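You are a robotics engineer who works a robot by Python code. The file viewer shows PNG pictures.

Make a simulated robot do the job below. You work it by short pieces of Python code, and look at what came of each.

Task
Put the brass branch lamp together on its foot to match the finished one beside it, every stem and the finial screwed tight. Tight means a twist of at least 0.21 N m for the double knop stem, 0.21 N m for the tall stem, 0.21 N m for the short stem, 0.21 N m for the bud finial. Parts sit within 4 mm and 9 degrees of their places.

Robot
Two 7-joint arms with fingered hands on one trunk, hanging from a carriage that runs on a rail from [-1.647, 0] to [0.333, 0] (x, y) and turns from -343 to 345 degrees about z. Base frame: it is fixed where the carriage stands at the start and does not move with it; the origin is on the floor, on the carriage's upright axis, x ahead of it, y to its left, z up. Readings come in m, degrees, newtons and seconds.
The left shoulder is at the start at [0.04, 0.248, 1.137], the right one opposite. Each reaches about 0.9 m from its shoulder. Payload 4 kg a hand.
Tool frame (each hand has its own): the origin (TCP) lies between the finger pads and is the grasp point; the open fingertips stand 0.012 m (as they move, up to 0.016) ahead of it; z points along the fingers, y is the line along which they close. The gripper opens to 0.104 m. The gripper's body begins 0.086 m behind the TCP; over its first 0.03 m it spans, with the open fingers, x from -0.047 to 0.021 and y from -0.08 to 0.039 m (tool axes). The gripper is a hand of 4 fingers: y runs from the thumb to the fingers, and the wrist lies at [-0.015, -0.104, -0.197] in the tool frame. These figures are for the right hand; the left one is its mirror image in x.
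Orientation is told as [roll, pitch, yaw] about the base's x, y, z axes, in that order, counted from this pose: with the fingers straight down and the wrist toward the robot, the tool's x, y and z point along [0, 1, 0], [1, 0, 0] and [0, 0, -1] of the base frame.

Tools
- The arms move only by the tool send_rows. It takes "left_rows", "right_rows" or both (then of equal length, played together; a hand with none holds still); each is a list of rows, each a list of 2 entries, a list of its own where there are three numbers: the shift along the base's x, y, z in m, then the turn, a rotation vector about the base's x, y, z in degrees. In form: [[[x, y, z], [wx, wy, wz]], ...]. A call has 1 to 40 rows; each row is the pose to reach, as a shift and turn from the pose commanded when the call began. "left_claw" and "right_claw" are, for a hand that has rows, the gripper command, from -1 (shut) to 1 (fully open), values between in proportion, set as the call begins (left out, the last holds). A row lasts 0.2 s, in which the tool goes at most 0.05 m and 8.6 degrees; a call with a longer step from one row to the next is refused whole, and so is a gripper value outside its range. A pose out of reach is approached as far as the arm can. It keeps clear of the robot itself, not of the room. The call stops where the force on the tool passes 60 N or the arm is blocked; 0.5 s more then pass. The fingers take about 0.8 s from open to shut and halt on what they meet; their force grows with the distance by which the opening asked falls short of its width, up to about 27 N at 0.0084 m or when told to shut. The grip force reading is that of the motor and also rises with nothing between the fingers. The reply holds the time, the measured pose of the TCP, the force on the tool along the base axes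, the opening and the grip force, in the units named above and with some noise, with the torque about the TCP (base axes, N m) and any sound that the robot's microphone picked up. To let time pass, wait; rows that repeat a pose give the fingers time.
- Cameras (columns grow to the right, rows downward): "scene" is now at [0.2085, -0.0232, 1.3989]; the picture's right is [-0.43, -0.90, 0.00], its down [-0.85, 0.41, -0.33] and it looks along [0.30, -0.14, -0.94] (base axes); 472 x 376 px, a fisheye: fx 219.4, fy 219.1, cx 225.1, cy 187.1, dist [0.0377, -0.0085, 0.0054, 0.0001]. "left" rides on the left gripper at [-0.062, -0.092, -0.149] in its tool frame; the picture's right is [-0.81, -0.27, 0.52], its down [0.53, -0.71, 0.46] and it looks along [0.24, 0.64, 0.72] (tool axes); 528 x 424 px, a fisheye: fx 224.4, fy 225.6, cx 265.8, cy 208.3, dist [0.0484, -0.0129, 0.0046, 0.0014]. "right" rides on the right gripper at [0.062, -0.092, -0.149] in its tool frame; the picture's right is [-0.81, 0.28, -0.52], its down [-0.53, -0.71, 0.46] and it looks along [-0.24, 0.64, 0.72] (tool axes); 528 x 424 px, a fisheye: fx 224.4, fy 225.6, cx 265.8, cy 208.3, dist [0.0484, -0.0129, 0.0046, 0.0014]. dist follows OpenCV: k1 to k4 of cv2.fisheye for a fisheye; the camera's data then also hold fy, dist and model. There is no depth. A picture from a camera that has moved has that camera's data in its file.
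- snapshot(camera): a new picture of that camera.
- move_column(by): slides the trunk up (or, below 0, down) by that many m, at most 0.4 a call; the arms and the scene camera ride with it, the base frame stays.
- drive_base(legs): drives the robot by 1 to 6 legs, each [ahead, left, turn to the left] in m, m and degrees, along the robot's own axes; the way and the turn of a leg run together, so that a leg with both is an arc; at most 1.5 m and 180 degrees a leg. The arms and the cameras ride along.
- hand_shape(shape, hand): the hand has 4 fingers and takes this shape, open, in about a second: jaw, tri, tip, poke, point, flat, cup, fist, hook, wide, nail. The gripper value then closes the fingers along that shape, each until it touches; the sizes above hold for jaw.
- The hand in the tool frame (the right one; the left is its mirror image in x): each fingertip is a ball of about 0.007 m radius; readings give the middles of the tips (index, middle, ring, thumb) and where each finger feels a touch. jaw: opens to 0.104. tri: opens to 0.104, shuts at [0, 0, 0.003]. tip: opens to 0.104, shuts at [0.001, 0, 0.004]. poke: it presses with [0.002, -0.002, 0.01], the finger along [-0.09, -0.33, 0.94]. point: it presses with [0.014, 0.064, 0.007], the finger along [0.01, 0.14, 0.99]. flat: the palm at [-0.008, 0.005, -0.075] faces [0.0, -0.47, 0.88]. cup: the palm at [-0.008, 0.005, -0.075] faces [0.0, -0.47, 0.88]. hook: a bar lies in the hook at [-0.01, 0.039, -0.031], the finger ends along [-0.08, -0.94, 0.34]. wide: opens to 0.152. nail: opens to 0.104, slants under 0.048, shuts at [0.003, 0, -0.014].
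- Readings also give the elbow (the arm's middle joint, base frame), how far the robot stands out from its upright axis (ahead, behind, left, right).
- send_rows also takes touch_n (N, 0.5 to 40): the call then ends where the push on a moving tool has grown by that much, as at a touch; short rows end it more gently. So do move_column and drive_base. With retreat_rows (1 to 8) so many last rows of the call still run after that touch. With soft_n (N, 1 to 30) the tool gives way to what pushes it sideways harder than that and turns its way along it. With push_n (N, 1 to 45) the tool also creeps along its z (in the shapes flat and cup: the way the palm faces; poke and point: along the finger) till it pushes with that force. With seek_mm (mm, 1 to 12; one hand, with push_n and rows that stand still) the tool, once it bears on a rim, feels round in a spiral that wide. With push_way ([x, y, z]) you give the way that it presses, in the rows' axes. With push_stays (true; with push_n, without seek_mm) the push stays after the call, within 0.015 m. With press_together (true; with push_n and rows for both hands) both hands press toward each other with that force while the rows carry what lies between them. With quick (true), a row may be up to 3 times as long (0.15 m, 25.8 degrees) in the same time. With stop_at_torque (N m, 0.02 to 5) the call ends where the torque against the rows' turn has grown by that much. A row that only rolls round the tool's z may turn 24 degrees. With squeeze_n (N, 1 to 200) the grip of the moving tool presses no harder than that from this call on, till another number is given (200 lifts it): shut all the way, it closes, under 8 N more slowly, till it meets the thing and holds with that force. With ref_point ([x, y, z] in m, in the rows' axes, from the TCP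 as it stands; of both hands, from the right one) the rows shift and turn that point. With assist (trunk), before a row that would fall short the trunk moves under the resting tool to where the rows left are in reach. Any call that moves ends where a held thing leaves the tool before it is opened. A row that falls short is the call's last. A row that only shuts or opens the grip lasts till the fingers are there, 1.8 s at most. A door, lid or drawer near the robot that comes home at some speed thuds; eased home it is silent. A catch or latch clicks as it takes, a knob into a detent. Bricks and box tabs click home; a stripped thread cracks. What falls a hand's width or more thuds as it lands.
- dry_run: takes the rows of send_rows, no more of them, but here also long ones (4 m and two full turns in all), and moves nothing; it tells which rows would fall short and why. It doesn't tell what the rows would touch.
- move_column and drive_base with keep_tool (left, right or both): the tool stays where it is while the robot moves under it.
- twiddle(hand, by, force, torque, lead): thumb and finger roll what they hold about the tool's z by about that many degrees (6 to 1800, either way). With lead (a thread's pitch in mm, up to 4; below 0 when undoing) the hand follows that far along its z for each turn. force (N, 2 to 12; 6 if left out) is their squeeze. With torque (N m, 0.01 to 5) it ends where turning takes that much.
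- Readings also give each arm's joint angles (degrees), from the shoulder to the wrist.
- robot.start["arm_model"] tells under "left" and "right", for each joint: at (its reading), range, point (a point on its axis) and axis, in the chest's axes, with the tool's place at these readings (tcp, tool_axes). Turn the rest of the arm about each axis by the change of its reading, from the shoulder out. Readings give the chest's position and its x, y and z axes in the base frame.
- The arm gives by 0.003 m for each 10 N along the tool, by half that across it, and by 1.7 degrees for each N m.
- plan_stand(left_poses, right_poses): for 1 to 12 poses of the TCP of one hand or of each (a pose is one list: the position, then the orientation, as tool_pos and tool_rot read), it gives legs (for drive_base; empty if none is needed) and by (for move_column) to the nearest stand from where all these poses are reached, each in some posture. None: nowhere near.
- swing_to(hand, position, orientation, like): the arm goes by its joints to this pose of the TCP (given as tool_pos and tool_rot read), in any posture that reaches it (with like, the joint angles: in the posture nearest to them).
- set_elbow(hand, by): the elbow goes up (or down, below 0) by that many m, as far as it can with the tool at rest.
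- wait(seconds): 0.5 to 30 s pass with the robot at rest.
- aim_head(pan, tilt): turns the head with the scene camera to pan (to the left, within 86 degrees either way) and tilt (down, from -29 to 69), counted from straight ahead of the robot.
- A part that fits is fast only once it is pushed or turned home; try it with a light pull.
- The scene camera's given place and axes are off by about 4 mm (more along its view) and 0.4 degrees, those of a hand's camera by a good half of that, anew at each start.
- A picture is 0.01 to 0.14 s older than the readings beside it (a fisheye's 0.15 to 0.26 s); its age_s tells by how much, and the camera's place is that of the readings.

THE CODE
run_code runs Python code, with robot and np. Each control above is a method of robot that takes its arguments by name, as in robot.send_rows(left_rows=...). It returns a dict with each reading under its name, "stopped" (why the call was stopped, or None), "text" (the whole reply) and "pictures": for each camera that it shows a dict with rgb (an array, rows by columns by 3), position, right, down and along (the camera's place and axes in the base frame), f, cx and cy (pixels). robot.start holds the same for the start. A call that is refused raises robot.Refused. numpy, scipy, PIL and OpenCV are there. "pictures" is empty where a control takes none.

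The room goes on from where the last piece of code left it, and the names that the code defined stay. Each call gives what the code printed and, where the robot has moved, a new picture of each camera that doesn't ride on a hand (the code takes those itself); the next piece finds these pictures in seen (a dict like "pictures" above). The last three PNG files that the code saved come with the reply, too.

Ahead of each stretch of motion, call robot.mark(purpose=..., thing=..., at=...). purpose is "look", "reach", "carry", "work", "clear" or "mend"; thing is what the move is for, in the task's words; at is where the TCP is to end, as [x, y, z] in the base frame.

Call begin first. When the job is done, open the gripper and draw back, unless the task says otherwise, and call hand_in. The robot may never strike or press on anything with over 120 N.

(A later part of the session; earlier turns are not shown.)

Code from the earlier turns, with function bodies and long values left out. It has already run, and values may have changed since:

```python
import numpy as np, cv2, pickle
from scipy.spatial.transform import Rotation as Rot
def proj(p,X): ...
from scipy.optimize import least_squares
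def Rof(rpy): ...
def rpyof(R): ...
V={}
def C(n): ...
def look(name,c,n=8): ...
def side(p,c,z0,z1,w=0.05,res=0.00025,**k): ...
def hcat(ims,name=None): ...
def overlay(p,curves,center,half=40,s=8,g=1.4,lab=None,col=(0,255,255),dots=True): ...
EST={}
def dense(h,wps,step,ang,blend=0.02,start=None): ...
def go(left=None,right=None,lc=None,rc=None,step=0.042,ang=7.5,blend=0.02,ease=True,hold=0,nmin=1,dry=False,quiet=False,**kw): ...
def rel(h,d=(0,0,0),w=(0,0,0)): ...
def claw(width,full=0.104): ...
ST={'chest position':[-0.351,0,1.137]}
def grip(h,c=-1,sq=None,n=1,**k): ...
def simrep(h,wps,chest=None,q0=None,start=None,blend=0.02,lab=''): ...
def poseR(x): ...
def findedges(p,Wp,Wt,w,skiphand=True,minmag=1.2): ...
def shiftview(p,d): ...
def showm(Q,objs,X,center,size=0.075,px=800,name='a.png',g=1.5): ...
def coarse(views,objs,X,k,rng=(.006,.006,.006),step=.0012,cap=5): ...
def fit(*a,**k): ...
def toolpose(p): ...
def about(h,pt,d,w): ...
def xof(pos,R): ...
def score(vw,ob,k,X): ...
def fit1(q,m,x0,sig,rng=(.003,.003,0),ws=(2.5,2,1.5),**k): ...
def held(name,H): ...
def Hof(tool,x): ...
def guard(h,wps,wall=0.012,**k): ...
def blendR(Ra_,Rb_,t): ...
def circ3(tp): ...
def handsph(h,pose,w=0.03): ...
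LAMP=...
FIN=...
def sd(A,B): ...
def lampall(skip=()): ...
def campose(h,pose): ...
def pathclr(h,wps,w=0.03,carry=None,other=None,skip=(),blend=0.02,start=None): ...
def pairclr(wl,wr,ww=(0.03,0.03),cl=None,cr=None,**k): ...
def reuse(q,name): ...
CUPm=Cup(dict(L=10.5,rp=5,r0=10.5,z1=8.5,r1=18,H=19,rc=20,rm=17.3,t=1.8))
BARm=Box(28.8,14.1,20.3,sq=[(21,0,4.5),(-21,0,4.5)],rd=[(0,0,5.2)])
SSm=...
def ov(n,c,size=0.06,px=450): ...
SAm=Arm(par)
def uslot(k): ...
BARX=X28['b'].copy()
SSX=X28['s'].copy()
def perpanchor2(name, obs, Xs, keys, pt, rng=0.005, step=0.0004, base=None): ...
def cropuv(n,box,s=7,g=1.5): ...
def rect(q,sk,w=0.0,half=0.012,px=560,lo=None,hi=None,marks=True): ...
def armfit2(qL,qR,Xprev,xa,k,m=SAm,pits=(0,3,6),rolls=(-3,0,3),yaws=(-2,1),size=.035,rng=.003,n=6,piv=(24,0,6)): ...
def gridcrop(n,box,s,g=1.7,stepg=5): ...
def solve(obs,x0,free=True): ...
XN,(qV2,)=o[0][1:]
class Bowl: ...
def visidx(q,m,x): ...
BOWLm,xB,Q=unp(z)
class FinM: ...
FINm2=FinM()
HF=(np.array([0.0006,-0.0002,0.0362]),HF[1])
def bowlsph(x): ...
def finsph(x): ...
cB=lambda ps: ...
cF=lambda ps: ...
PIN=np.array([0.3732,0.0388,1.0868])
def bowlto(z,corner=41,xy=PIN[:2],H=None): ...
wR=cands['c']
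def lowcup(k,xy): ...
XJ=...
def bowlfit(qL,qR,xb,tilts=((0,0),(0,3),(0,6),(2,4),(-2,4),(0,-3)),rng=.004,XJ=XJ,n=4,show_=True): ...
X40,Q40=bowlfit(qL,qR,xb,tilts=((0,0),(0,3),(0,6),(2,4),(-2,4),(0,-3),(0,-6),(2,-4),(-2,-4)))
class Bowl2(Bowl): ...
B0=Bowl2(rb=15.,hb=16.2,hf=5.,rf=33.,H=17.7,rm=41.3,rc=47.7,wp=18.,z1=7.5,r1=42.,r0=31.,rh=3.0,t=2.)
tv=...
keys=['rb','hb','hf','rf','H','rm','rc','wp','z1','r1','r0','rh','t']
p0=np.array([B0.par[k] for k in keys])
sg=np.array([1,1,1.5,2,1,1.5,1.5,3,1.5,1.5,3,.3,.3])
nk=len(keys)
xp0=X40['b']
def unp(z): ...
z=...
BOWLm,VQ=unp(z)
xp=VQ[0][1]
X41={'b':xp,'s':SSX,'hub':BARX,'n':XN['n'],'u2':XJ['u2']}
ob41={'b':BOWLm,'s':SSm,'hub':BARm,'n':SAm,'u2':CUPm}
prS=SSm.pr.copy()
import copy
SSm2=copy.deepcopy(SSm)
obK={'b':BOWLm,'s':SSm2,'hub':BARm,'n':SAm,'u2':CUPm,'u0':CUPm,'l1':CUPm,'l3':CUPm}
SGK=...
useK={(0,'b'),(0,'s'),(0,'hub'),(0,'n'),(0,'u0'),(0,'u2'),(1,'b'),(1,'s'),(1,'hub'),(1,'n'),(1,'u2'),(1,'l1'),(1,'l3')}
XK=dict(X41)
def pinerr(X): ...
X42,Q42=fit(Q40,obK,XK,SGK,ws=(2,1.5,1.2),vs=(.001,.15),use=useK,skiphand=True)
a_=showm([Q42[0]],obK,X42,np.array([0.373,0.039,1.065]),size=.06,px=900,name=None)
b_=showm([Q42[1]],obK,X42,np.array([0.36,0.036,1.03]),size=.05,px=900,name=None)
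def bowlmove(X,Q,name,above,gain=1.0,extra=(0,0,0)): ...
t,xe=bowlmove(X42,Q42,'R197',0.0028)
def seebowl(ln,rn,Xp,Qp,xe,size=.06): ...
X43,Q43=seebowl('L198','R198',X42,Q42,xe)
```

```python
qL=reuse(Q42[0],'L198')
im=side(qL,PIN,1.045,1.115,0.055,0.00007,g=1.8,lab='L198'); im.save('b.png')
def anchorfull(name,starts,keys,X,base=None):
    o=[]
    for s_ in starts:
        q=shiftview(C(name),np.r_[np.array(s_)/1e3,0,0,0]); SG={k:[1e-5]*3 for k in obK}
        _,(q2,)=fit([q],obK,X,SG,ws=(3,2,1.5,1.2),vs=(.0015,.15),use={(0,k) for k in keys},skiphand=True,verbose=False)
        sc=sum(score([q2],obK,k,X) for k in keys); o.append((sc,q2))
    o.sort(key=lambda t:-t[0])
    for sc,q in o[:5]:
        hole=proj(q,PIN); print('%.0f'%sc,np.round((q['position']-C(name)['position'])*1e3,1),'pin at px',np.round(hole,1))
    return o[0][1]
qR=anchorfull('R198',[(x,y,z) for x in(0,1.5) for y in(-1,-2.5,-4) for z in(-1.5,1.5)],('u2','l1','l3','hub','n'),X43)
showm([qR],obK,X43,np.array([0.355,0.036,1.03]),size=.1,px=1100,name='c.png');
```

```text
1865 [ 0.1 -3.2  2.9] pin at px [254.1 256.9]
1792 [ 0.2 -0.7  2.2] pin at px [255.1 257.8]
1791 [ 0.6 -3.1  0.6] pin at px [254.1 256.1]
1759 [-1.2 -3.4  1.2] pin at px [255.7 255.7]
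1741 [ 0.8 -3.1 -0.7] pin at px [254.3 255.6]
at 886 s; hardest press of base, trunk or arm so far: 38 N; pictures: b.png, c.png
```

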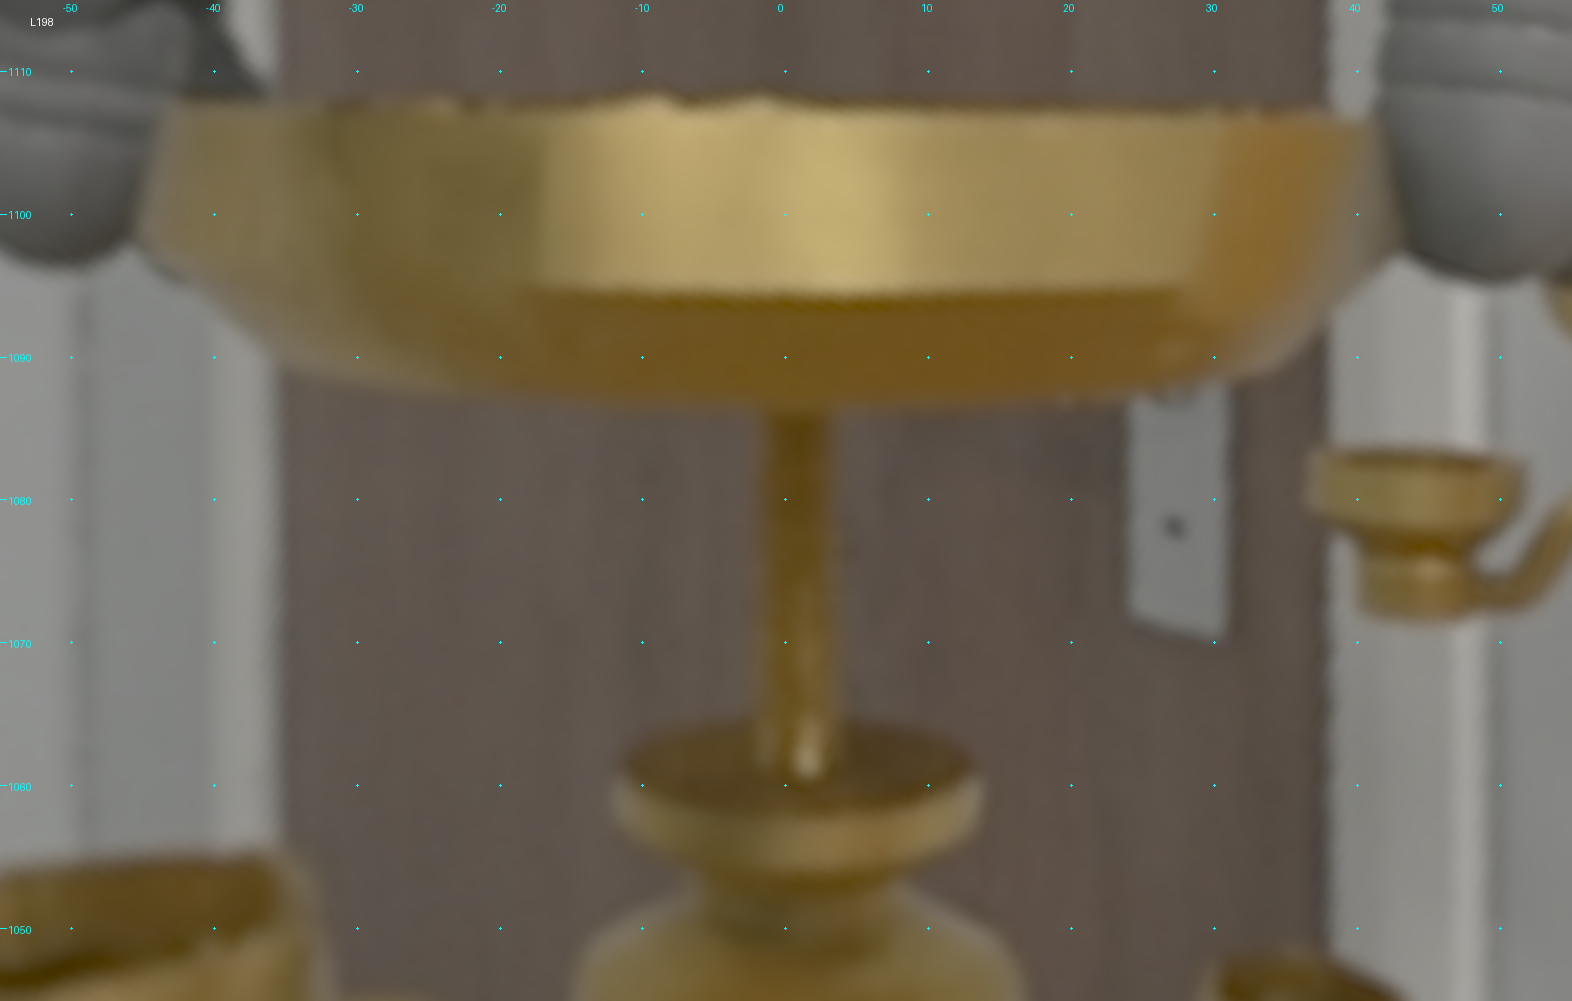

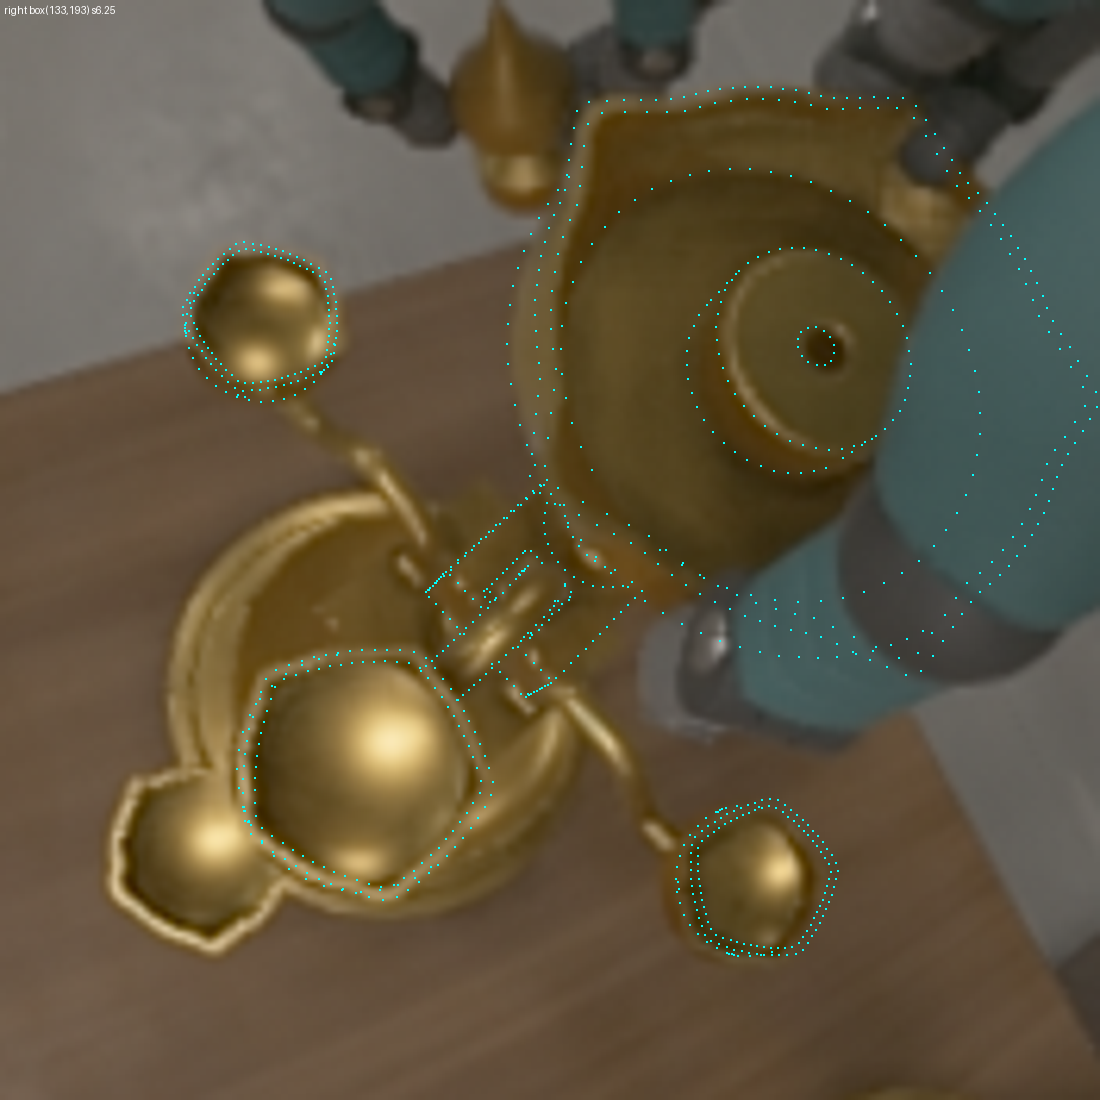

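```python
def bowlxy(q,z):
    x0=X43['b'].copy(); x0[2]=z; x0[3:5]=X43['b'][3:5]
    X=coarse([q],{'b':BOWLm},{'b':x0},'b',rng=(.004,.004,0),step=.0004); X,_=fit([q],{'b':BOWLm},X,{'b':[.002,.002,1e-5,.003,.003,.02]},ws=(1.5,1.2),vs=(1e-6,1e-4),skiphand=True,verbose=False); return X['b']
tipK=X42['s'][:3]+poseR(X42['s'])@[0,0,0.075]; print(np.round(tipK,4))
for keys_ in (('u2','l1','l3','hub','n'),('hub','n'),('u2','hub','n'),('u2',)):
    o=[]
    for s_ in [(x,y,0.5) for x in(-0.5,1,2.5) for y in(-0.5,-2,-3.5)]:
        q=shiftview(C('R198'),np.r_[np.array(s_)/1e3,0,0,0]); SG={k:[1e-5]*3 for k in obK}
        _,(q2,)=fit([q],obK,X43,SG,ws=(2,1.5,1.2),vs=(.001,.12),use={(0,k) for k in keys_},skiphand=True,verbose=False); o.append((sum(score([q2],obK,k,X43) for k in keys_),q2))
    o.sort(key=lambda t:-t[0])
    for sc,q in o[:3]:
        e=bowlxy(q,1.0900)[:3]-tipK; print(keys_,'%.0f'%sc,np.round((q['position']-C('R198')['position'])*1e3,1),'off',np.round(e[:2]*1e3,1),'lat/along',np.round([e@[.62,.79,0]*1e3,e@[.79,-.62,0]*1e3],1))
    if keys_==('hub','n'): qH=o[0][1]
a_=showm([qH],obK,X43,np.array([0.358,0.034,1.015]),size=.035,px=900,name=None,g=2.0); b_=overlay(qH,[],np.array([0.358,0.034,1.015]),int(.035/np.linalg.norm(qH['position']-[0.358,0.034,1.015])*qH['f']),900/2/int(.035/np.linalg.norm(qH['position']-[0.358,0.034,1.015])*qH['f']),g=2.0); hcat([a_,b_],'c.png');
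```

```text
[0.3734 0.0387 1.0869]
('u2', 'l1', 'l3', 'hub', 'n') 1772 [ 0.9 -2.9  0.4] off [ 1.4 -0. ] lat/along [0.9 1.1]
('u2', 'l1', 'l3', 'hub', 'n') 1756 [ 1.  -0.7  0.5] off [1.  1.8] lat/along [ 2.  -0.3]
('u2', 'l1', 'l3', 'hub', 'n') 1751 [-0.9 -0.6  1.1] off [-0.2  1.9] lat/along [ 1.3 -1.4]
('hub', 'n') 293 [ 0.3 -3.1  0.4] off [ 0.6 -0.5] lat/along [-0.   0.8]
('hub', 'n') 291 [ 0.8 -3.2  0.2] off [ 0.8 -0.8] lat/along [-0.1  1.1]
('hub', 'n') 283 [ 0.  -1.9  0.9] off [0.6 0.8] lat/along [ 0.9 -0. ]
('u2', 'hub', 'n') 867 [ 1.4 -2.9 -0.4] off [ 1.1 -0.5] lat/along [0.3 1.2]
('u2', 'hub', 'n') 853 [ 1.3 -2.6  0. ] off [ 1.2 -0.2] lat/along [0.6 1. ]
('u2', 'hub', 'n') 834 [-0.7 -3.   0.9] off [-0.3 -0.5] lat/along [-0.6  0.1]
('u2',) 591 [ 1.3 -2.8 -0.2] off [ 1.2 -0.5] lat/along [0.4 1.2]
('u2',) 588 [ 1.3 -2.5 -0.2] off [ 1.2 -0.4] lat/along [0.5 1.2]
('u2',) 542 [ 2.5 -1.7  1.1] off [3.  0.9] lat/along [2.6 1.8]
at 886 s; hardest press of base, trunk or arm so far: 38 N; pictures: c.png
```

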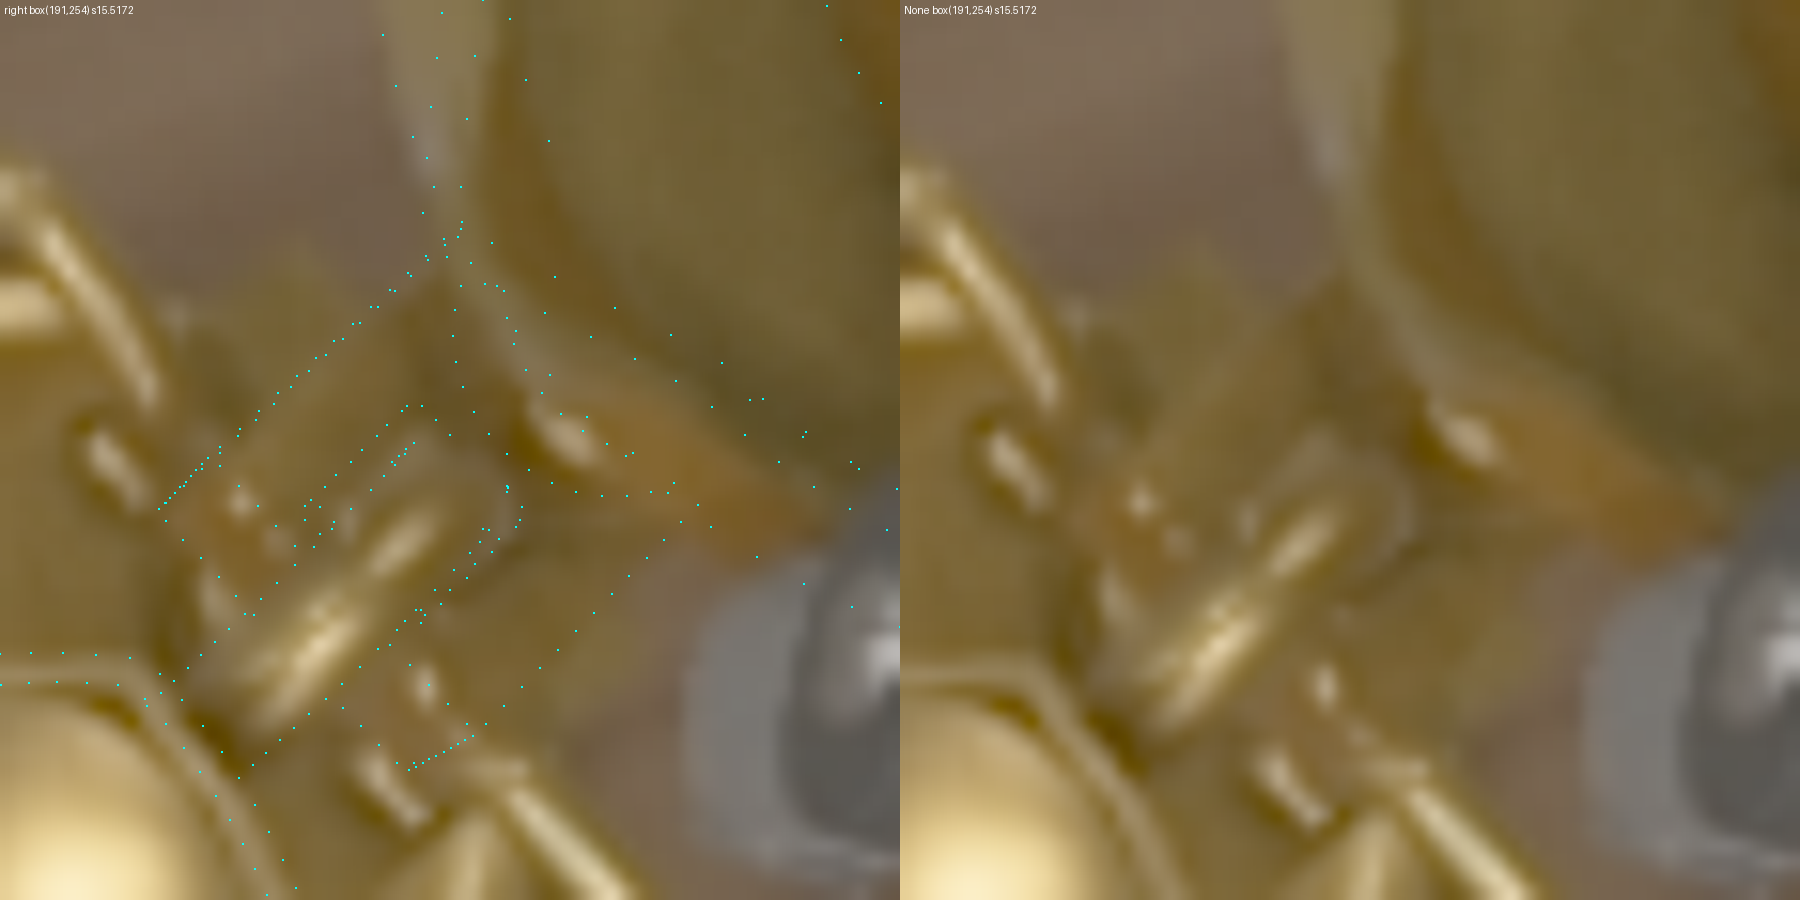

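```python
hole=EST['right'][0]+[0.003,0,-0.018]
a1=about('right',hole,(-0.0021,-0.0007,-0.0008),np.degrees(np.cross([-0.006,-0.008,1],[0,0,1.])))
go(right=[a1],hold=1,quiet=True); z0=ST['right_tool_pos'][2]; print(ST['right_tool_pos'])
r=go(right=[(a1[0]-[0,0,0.008],a1[1])],step=0.0012,ease=False,touch_n=1.2); print('sank',z0-r['right_tool_pos'][2])
look('L199','left'); look('R199','right')
side(reuse(Q42[0],'L199'),PIN,1.045,1.115,0.055,0.00007,g=1.8,lab='L199').save('b.png')
```

```text
[0.3674, 0.0377, 1.1059]
t 888.4 stopped: None chest [-0.1569, -0.0002, 1.5332]
  right [0.3658, 0.0398, 1.0974] [4.8, 0.5, 41.4] F [0.7, 0.8, -2.3] T [0.01, 0.02, 0.03] w 0.0824 g 12.5 tri q [30.3, 13.8, -49.6, 88.8, 31.5, -62.0, 8.2] elb [0.0633, -0.3045, 1.266]
  > right_touch: [[0.008, 0.0455, 0.0003], [-0.0091, 0.0437, -0.0007], -, [0.0004, -0.0395, 0.0]]
  > right joints allow a turn about the tool's z of: [80.0, -100.0]
sank 0.008500000000000174
at 889 s; hardest press of base, trunk or arm so far: 38 N; pictures: scene, b.png
```

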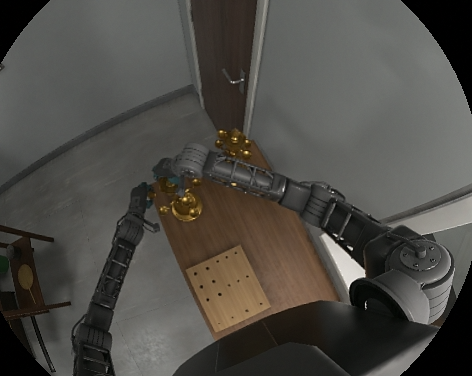

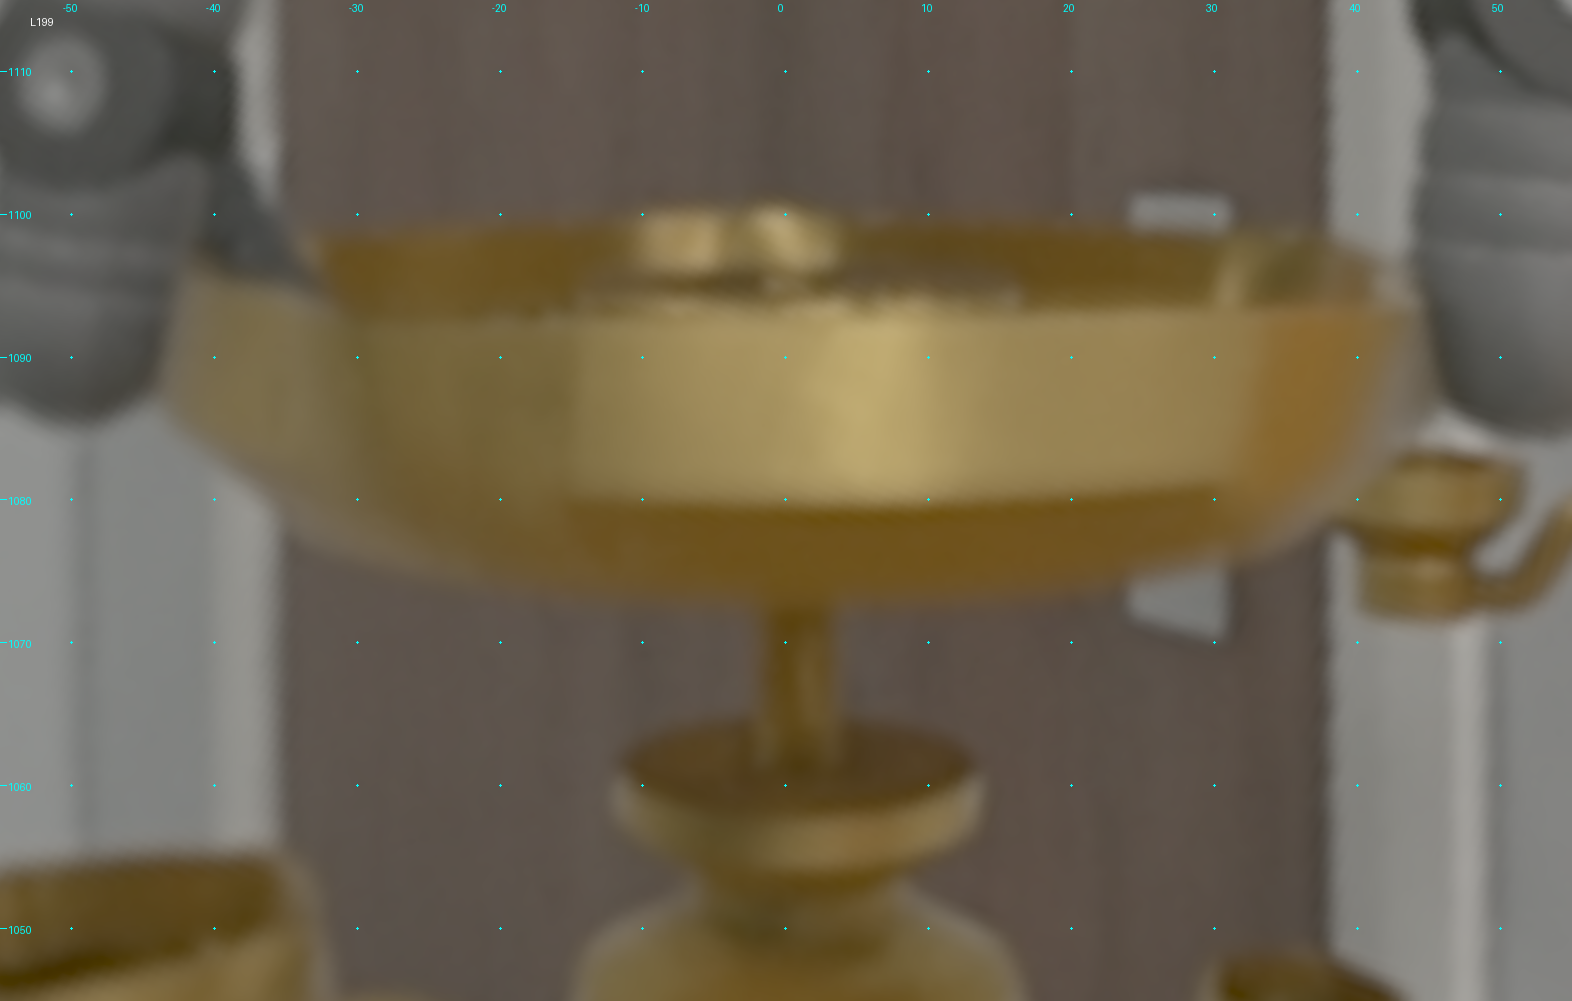

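```python
z0=ST['right_tool_pos'][2]
r=go(right=[rel('right',(0,0,-0.0195))],step=0.0022,ease=False,touch_n=2.0); print('sank',z0-r['right_tool_pos'][2])
look('L200','left'); look('R200','right')
side(reuse(Q42[0],'L200'),PIN,1.035,1.105,0.055,0.00008,g=1.8,lab='L200').save('b.png'); hcat([ov('R200',np.array([0.37,0.039,1.07]),0.07,800)],'c.png');
```

```text
t 891.0 stopped: None chest [-0.1568, -0.0003, 1.5332]
  right [0.3675, 0.0385, 1.0791] [4.8, 0.4, 41.4] F [0.3, 0.0, -2.2] T [-0.01, -0.01, 0.01] w 0.0824 g 11.7 tri q [29.6, 13.3, -50.0, 86.1, 31.1, -59.3, 7.2] elb [0.0602, -0.302, 1.2643]
  > right_touch: [[0.008, 0.0463, 0.0001], [-0.009, 0.0443, 0.0002], -, [0.0004, -0.0403, 0.0]]
  > right joints allow a turn about the tool's z of: [80.0, -90.0]
sank 0.018299999999999983
at 892 s; hardest press of base, trunk or arm so far: 38 N; pictures: scene, b.png, c.png
```

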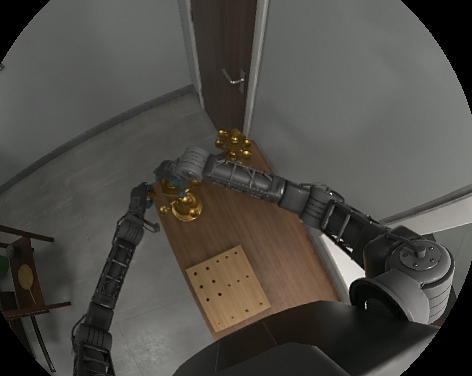

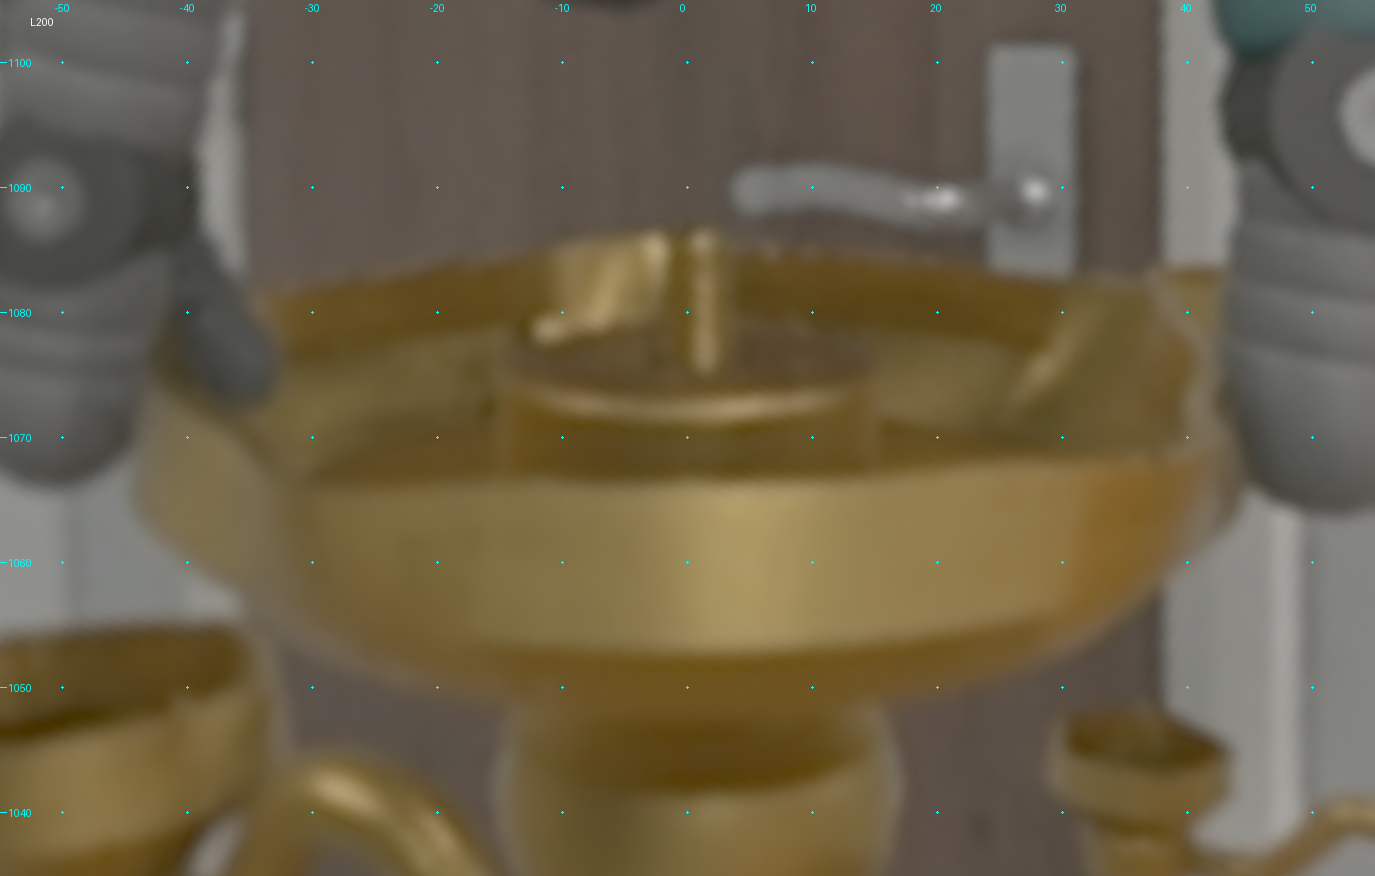

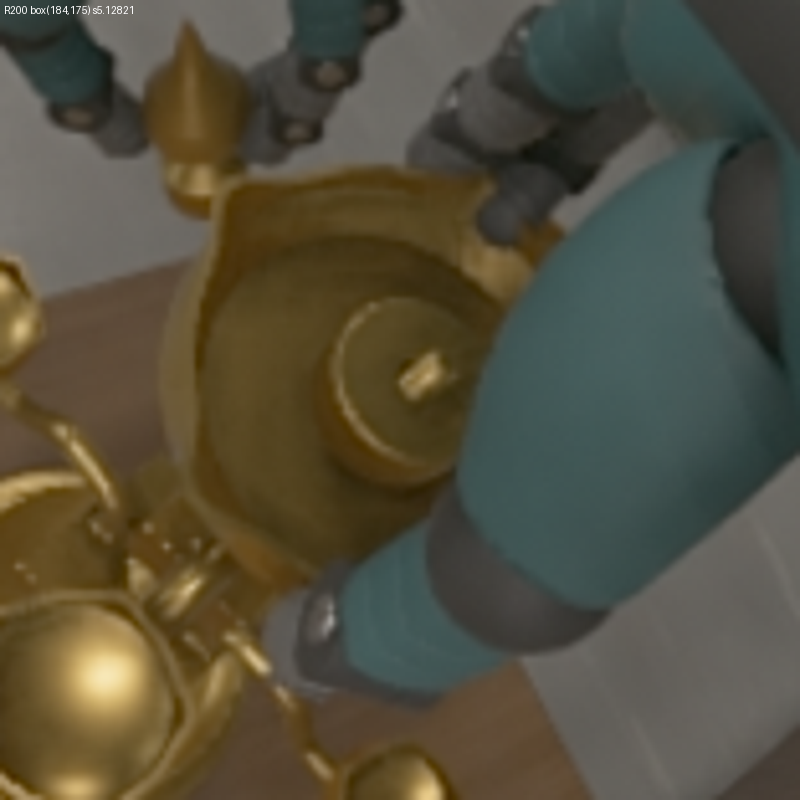

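```python
r=go(right=[rel('right',(0,0,-0.002))],step=0.001,ease=False,touch_n=1.5)
xBW=np.array([0.3733,0.0388,1.0615,0,0,np.radians(41)]); LAMP['bowl']=bowlsph(xBW)
look('L201','left')
xf6=fit1(C('L201'),FINm2,held('L201',HF),[.002,.002,.0007,.04,.04],rng=(.002,.002,.002),skiphand=True); HF3=Hof(toolpose(V['L201']),xf6); print('finial in tool',np.round(HF3[0]*1e3,1),'axis',np.round(np.degrees(HF3[1][:2,2]),1),circ3(ST['left_fingertips']))
a_=showm([C('L201')],{'f':FINm2},{'f':xf6},xf6[:3]+poseR(xf6)@[0,0,.025],size=.045,px=800,name=None)
qR0_=perpanchor2('R200',{'f':FINm2},{'f':xf6},('f',),xf6[:3],rng=.008); b_=showm([qR0_],{'f':FINm2},{'f':xf6},xf6[:3]+poseR(xf6)@[0,0,.03],size=.045,px=800,name=None); hcat([a_,b_],'c.png')
vR5=(np.array([0.432,-0.062,1.015]),Rof([-6,-10,47])); c_,a_=campose('right',vR5); d=PIN-c_; print(np.round(c_,3),np.degrees(np.arccos(d@a_/np.linalg.norm(d))),np.degrees(np.arctan2(d[1],d[0])),np.degrees(np.arcsin(-d[2]/np.linalg.norm(d))))
SLs=np.vstack([handsph('left',(np.r_[PIN[:2],1.114],Rof([0,0,y])),0.046) for y in range(-124,60,15)])
print('viewer vs lamp, sweep',sd(handsph('right',vR5,0.036),lampall()),sd(handsph('right',vR5,0.036),SLs))
upR=rel('right',(0,0,0.035)); wR=[upR,(np.array([0.41,-0.055,1.115]),blendR(upR[1],vR5[1],0.5)),vR5]; guard('right',wR); pathclr('right',wR,w=0.1,skip=('bowl',),blend=0.012)
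```

```text
t 896.4 stopped: stopped in row 3 (right hand): the force on the tool changed by as much as was asked; the commanded pose now lies on the row's line, as far along as the tool got chest [-0.1568, -0.0003, 1.5332]
  right [0.3672, 0.0384, 1.0788] [4.8, 0.5, 41.4] F [0.2, 0.5, -1.9] T [0.01, 0.02, 0.01] w 0.0824 g 12.1 tri q [29.6, 13.3, -50.0, 86.2, 31.1, -59.4, 7.3] elb [0.0605, -0.3011, 1.2637]
  > right_touch: [[0.0078, 0.0452, -0.0005], [-0.0095, 0.0442, -0.0001], -, [0.0003, -0.0408, 0.0005]]
  > right joints allow a turn about the tool's z of: [80.0, -90.0]
  > stopped in row 3 (right hand): the force on the tool changed by as much as was asked; the commanded pose now lies on the row's line, as far along as the tool got
  a [0.4133 0.1336 0.9626] tilt [-11.7 -15.9 -22.9] sd [1.1 0.9 0.7] [1.4 1.3 0. ]
  pts [(0, 'a', 26, 0.32)]
finial in tool [ 0.3 -0.7 38.3] axis [1.6 2.2] (array([ 2.1, -1.3]), np.float64(19.8))
R200 shift [ 3.3 -2.   0.9] score 374
[ 0.297 -0.094  1.139] 36.12218750993657 60.05640014850285 18.72096458700118
viewer vs lamp, sweep 0.03850498433898986 0.033176364373191894
right clr [0.009 0.322 0.058] q [ 28.  21. -48.  75.  41. -35. -16.] elb [ 0.045 -0.346  1.268] margin j2 36 min|j6| 35
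Traceback (most recent call last):
  File "code461", line 10, in <module>
    upR=rel('right',(0,0,0.035)); wR=[upR,(np.array([0.41,-0.055,1.115]),blendR(upR[1],vR5[1],0.5)),vR5]; guard('right',wR); pathclr('right',wR,w=0.1,skip=('bowl',),blend=0.012)
                                                                                                          ~~~~~^^^^^^^^^^^^
  File "code158", line 5, in guard
    assert cl[0]>wall and cl[1]>0.0 and cl[2]>0.01, 'too close'
           ^^^^^^^^^^^^^^^^^^^^^^^^^^^^^^^^^^^^^^^
AssertionError: too close
at 897 s; hardest press of base, trunk or arm so far: 38 N; pictures: scene, c.png
```

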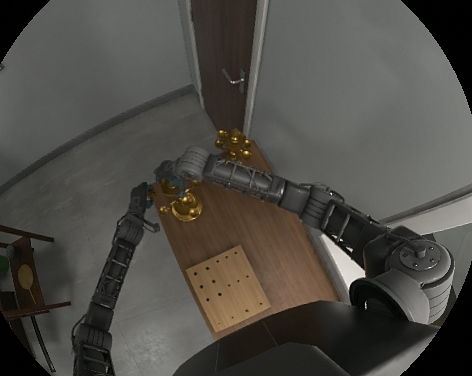

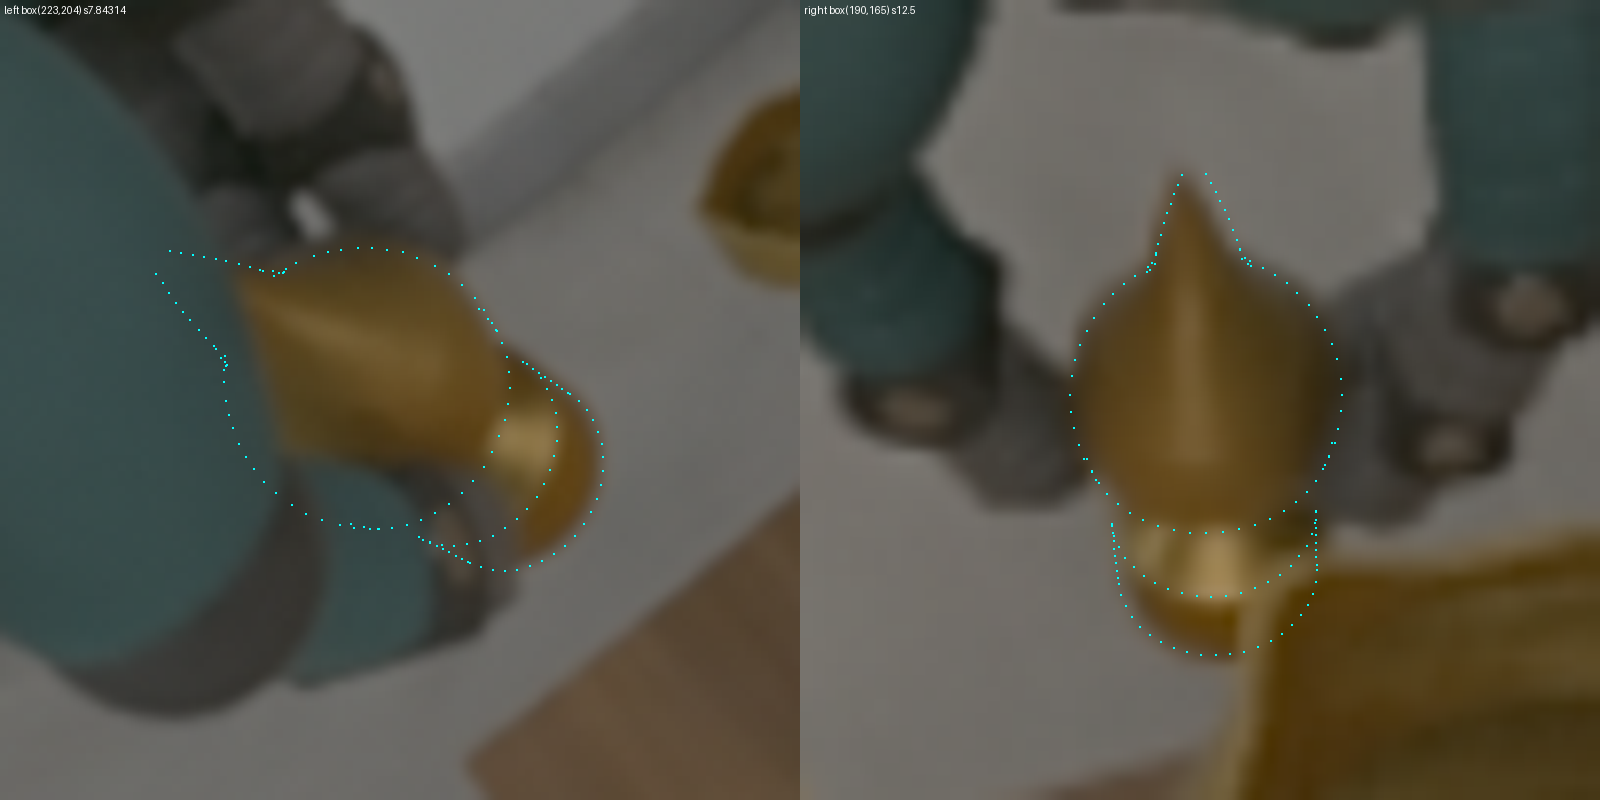

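```python
g=np.random.default_rng(6); res=[]; obst=np.vstack([lampall(),FIN,SLs]); upR=rel('right',(0,0,0.035))
for i in range(40000):
    ps=(g.uniform([0.38,-0.08,0.99],[0.50,0.03,1.08]),Rof(g.uniform([-40,-40,10],[20,0,95])))
    c_,a_=campose('right',ps); d=PIN-c_; D=np.linalg.norm(d); an=np.degrees(np.arccos(d@a_/D)); el=np.degrees(np.arcsin(-d[2]/D)); az=np.degrees(np.arctan2(d[1],d[0]))
    if an>42 or not 6<el<24 or D>0.17: continue
    S=handsph('right',ps,0.036); cl=sd(S,obst)
    if cl<0.024: continue
    res.append((-c_[1]*1.0-az*0.0005,D,an,el,az,cl,ps))
res.sort(key=lambda t:t[0]); print(len(res))
for t in res[:14]:
    ps=t[6]; w=[upR,(np.array([0.425,-0.025,1.115]),blendR(upR[1],ps[1],0.5)),ps]
    print(np.round(t[1:6],2),np.round(ps[0],3),np.round(rpyof(ps[1])),end=' '); simrep('right',w)
```

```text
655
[ 0.11 35.58  7.13 31.66  0.02] [ 0.451 -0.052  1.041] [ -3. -37.  13.]  right clr wall/table/lamp [0.041 0.265 0.086] end elbow [-0.074 -0.206  1.213] q [  2.  -6. -16.  78. -45. -10.  39.] margin j2 17
[ 0.1  38.94 12.68 42.65  0.03] [ 0.461 -0.039  1.013] [ -2. -24.  20.]  right clr wall/table/lamp [0.039 0.279 0.06 ] end elbow [-0.004 -0.271  1.228] q [ 16.   7. -34.  72. -11. -23.  27.] margin j2 30
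[ 0.12 37.6  23.23 35.09  0.03] [ 0.41  -0.057  1.001] [  2. -10.  11.]  right clr wall/table/lamp [0.051 0.307 0.089] end elbow [-0.006 -0.303  1.231] q [ 16.  13. -41.  81.  -4. -44.  37.] margin j2 36
[ 0.12 30.59  9.55 31.07  0.03] [ 0.422 -0.029  1.002] [ 11. -25.  10.]  right clr wall/table/lamp [0.04  0.262 0.075] end elbow [-0.048 -0.262  1.215] q [  7.   5. -29.  77.  -9. -20.  30.] margin j2 28
[ 0.13 38.07 14.65 29.69  0.03] [ 0.398 -0.064  0.999] [ -5. -12.  15.]  right clr wall/table/lamp [0.048 0.3   0.1  ] end elbow [-0.018 -0.311  1.229] q [ 14.  15. -43.  84. -11. -44.  38.] margin j2 36
[ 0.13 38.08 18.99 32.05  0.02] [ 0.411 -0.071  1.014] [-10. -12.  18.]  right clr wall/table/lamp [0.048 0.315 0.105] end elbow [-0.004 -0.316  1.235] q [ 17.  16. -45.  85. -12. -47.  36.] margin j2 36
[ 0.11 40.18 10.21 37.85  0.04] [ 0.448 -0.054  1.016] [  3. -28.  11.]  right clr wall/table/lamp [0.042 0.27  0.071] end elbow [-0.043 -0.254  1.216] q [  8.   3. -26.  77. -25. -21.  38.] margin j2 26
[ 0.14 35.84 14.26 27.66  0.03] [ 0.411 -0.071  1.031] [ -5. -26.  10.]  right clr wall/table/lamp [0.047 0.294 0.115] end elbow [-0.06  -0.29   1.215] q [  6.  10. -35.  88. -34. -36.  48.] margin j2 33
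[ 0.12 39.44 14.87 35.33  0.03] [ 0.452 -0.063  1.055] [ -6. -36.  14.]  right clr wall/table/lamp [0.042 0.285 0.091] end elbow [-0.065 -0.242  1.211] q [  4.   1. -23.  82. -42. -19.  42.] margin j2 24
[ 0.13 39.64 18.53 31.53  0.03] [ 0.413 -0.078  1.024] [ -8. -18.  12.]  right clr wall/table/lamp [0.049 0.31  0.11 ] end elbow [-0.025 -0.311  1.227] q [ 12.  15. -41.  87. -22. -45.  43.] margin j2 36
[ 0.12 37.57 15.15 35.54  0.04] [ 0.414 -0.048  0.992] [  6. -15.  12.]  right clr wall/table/lamp [0.046 0.284 0.075] end elbow [-0.021 -0.292  1.225] q [ 13.  11. -37.  79.  -5. -34.  35.] margin j2 34
[ 0.1  36.73 16.27 50.11  0.03] [ 0.475 -0.011  1.032] [ 19. -34.  12.]  right clr wall/table/lamp [0.03  0.255 0.03 ] end elbow [ 0.006 -0.274  1.232] q [ 18.   7. -34.  66.  20.  -4.  12.] margin j2 30
[ 0.14 37.6  19.91 30.49  0.03] [ 0.421 -0.078  1.052] [-11. -26.  14.]  right clr wall/table/lamp [0.046 0.314 0.119] end elbow [-0.043 -0.305  1.221] q [  9.  13. -38.  90. -32. -40.  45.] margin j2 36
[ 0.12 38.51 22.89 39.63  0.03] [ 0.447 -0.059  1.041] [ -3. -25.  16.]  right clr wall/table/lamp [0.042 0.305 0.087] end elbow [-0.027 -0.288  1.222] q [ 12.  10. -34.  83. -19. -30.  35.] margin j2 33
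at 897 s; hardest press of base, trunk or arm so far: 38 N; pictures: none, as the robot has not moved
```

```python
vR5=(np.array([0.435,-0.045,1.005]),Rof([3,-16,22])); c_,a_=campose('right',vR5); d=PIN-c_; print(np.round(c_,3),'an %.0f az %.0f el %.0f'%(np.degrees(np.arccos(d@a_/np.linalg.norm(d))),np.degrees(np.arctan2(d[1],d[0])),np.degrees(np.arcsin(-d[2]/np.linalg.norm(d)))),'clr',sd(handsph('right',vR5,0.036),obst))
wR1=[upR]; wR=[(np.array([0.43,-0.03,1.11]),blendR(upR[1],vR5[1],0.45)),vR5]
guard('right',wR1+wR,wall=0.03); pathclr('right',wR1+wR,w=0.06,blend=0.012,skip=('bowl',))
PP,RR,c=dense('right',wR1+wR,0.042,7.5,0.012); print('to bowl',[round(sd(handsph('right',(PP[i],RR[i].as_matrix()),0.104),LAMP['bowl'])*1e3) for i in range(0,len(PP),len(PP)//16)])
HF=(np.array([0.0008,-0.0006,0.0368]),HF[1]); HFv=(HF[0],np.diag([1.,-1,-1]))
Rt=Rof([0,0,52]); tFi=(PIN+[0,0,0.008]-Rt@HF[0],Rt); print(np.round(tFi[0],4))
wL=[(np.array([0.385,0.15,1.09]),blendR(EST['left'][1],Rt,0.3)),(np.array([0.372,0.10,1.148]),blendR(EST['left'][1],Rt,0.7)),(tFi[0]+[0,0.01,0.012],Rt),tFi]
simrep('left',wL); pathclr('left',wL,w=0.022,carry=cF,other=handsph('right',vR5,0.036),blend=0.012)
pairclr(wL,wR1+wR,ww=(0.022,0.104),cl=cF,step=0.03,ang=6,blend=0.012); go(left=wL,right=wR1+wR,step=0.03,ang=6,blend=0.012,dry=True);
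```

```text
[ 0.294 -0.044  1.126] an 37 az 46 el 19 clr 0.03314308793852476
right clr [0.04  0.295 0.059] q [ 18.  13. -39.  76.   9. -31.  19.] elb [ 0.005 -0.304  1.236] margin j2 36 min|j6| 31
right hand-lamp/fin/zmin[/load-lamp/zmin][/other] [0.016 0.077 0.985] at [0.   0.99 0.99]
to bowl [1, 7, 18, 25, 28, 31, 34, 39, 44, 50, 49, 48, 50, 51, 50, 51, 48]
[0.3742 0.0388 1.1316]
 left clr wall/table/lamp [0.359 0.273 0.231] end elbow [0.04  0.194 1.253] q [  25.   -6.  -40.   85.  -27. -106.   83.] margin j6 8
left hand-lamp/fin/zmin[/load-lamp/zmin][/other] [0.033 0.199 0.981 0.001 0.956 0.058] at [0.   0.99 0.   0.99 0.   0.99]
14 rows; hand-hand [28 29 43 62 60 49 41 34 39 53 59 66 62 58]
14 rows: every row is in reach
left fingertips at the last pose, as now bent (base frame): [[0.391, 0.046, 1.128], [0.378, 0.058, 1.128], [0.351, 0.052, 1.198], [0.362, 0.022, 1.129]]
right fingertips at the last pose, as now bent (base frame): [[0.479, -0.018, 1.015], [0.481, -0.035, 1.014], [0.426, -0.079, 1.066], [0.396, -0.059, 0.99]]
at 897 s; hardest press of base, trunk or arm so far: 38 N; pictures: scene
```

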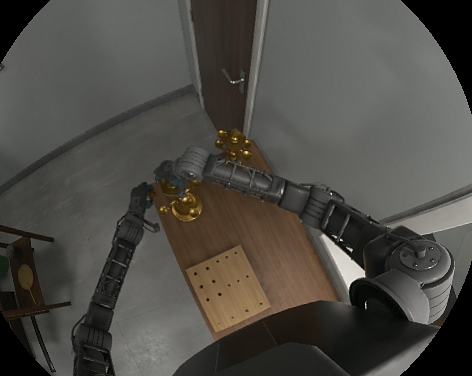

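```python
print(sd(handsph('right',vR5,0.1),obst)); pathclr('right',wR1+wR,w=0.1,blend=0.012,skip=('bowl',))
robot.mark(purpose='clear',thing='bowl',at=[float(v) for v in vR5[0]])
r=grip('right',claw(0.102),n=2)
robot.mark(purpose='carry',thing='bud finial onto the pin',at=[float(v) for v in tFi[0]-[0,0,0.01]])
r=go(left=wL,right=wR1+wR,step=0.028,ang=6,blend=0.012,hold=2)
look('L202','left'); look('R202','right')
hcat([ov('L202',PIN+[0,0,0.01],0.07,900),ov('R202',PIN+[0,0,0.01],0.06,900)],'b.png');
```

```text
0.03314308793852476
right hand-lamp/fin/zmin[/load-lamp/zmin][/other] [0.027 0.072 0.979] at [0.   0.99 0.99]
t 899.3 stopped: None chest [-0.1567, -0.0003, 1.5333]
  right [0.3672, 0.0383, 1.0786] [4.8, 0.4, 41.4] F [0.0, 0.9, -0.1] T [0.0, -0.01, 0.03] w 0.0982 g 0.1 tri q [29.5, 13.3, -50.0, 86.2, 31.1, -59.3, 7.3] elb [0.0605, -0.3011, 1.2637]
  > right_mean force: [-0.01, 0.14, -0.57]
  > right joints allow a turn about the tool's z of: [80.0, -90.0]
  tips [[0.0094, 0.056, 0.0045], [-0.0094, 0.058, 0.0033], [-0.0246, -0.0073, -0.0551], [0.0, -0.0581, 0.0014]]
t 903.0 stopped: None chest [-0.1568, -0.0002, 1.5338]
  left [0.3741, 0.0388, 1.1315] [-0.2, -0.2, 51.9] F [0.5, 0.1, -2.0] T [-0.03, 0.03, 0.0] w 0.0196 g 11.7 tri q [27.1, -3.2, -43.6, 84.8, -22.1, -107.6, 86.1] elb [0.0488, 0.2095, 1.2579]
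  right [0.434, -0.0441, 1.0044] [3.2, -15.6, 22.0] F [0.0, -1.1, 0.1] T [-0.02, 0.02, 0.01] w 0.0969 g 0.1 tri q [17.9, 13.1, -38.8, 76.1, 9.2, -31.0, 18.9] elb [0.0072, -0.3014, 1.2358]
  > left_mean force: [-0.01, -0.15, -2.12]
  > left_touch: [[-0.0076, 0.0111, 0.0035], [0.0071, 0.0124, 0.0038], -, [0.0016, -0.0154, 0.0016]]
  > right_mean force: [0.06, -0.28, 0.46]
  > left joints allow a turn about the tool's z of: [260.0, -20.0]
  > right joints allow a turn about the tool's z of: [30.0, -20.0]
at 903 s; hardest press of base, trunk or arm so far: 38 N; pictures: scene, b.png
```

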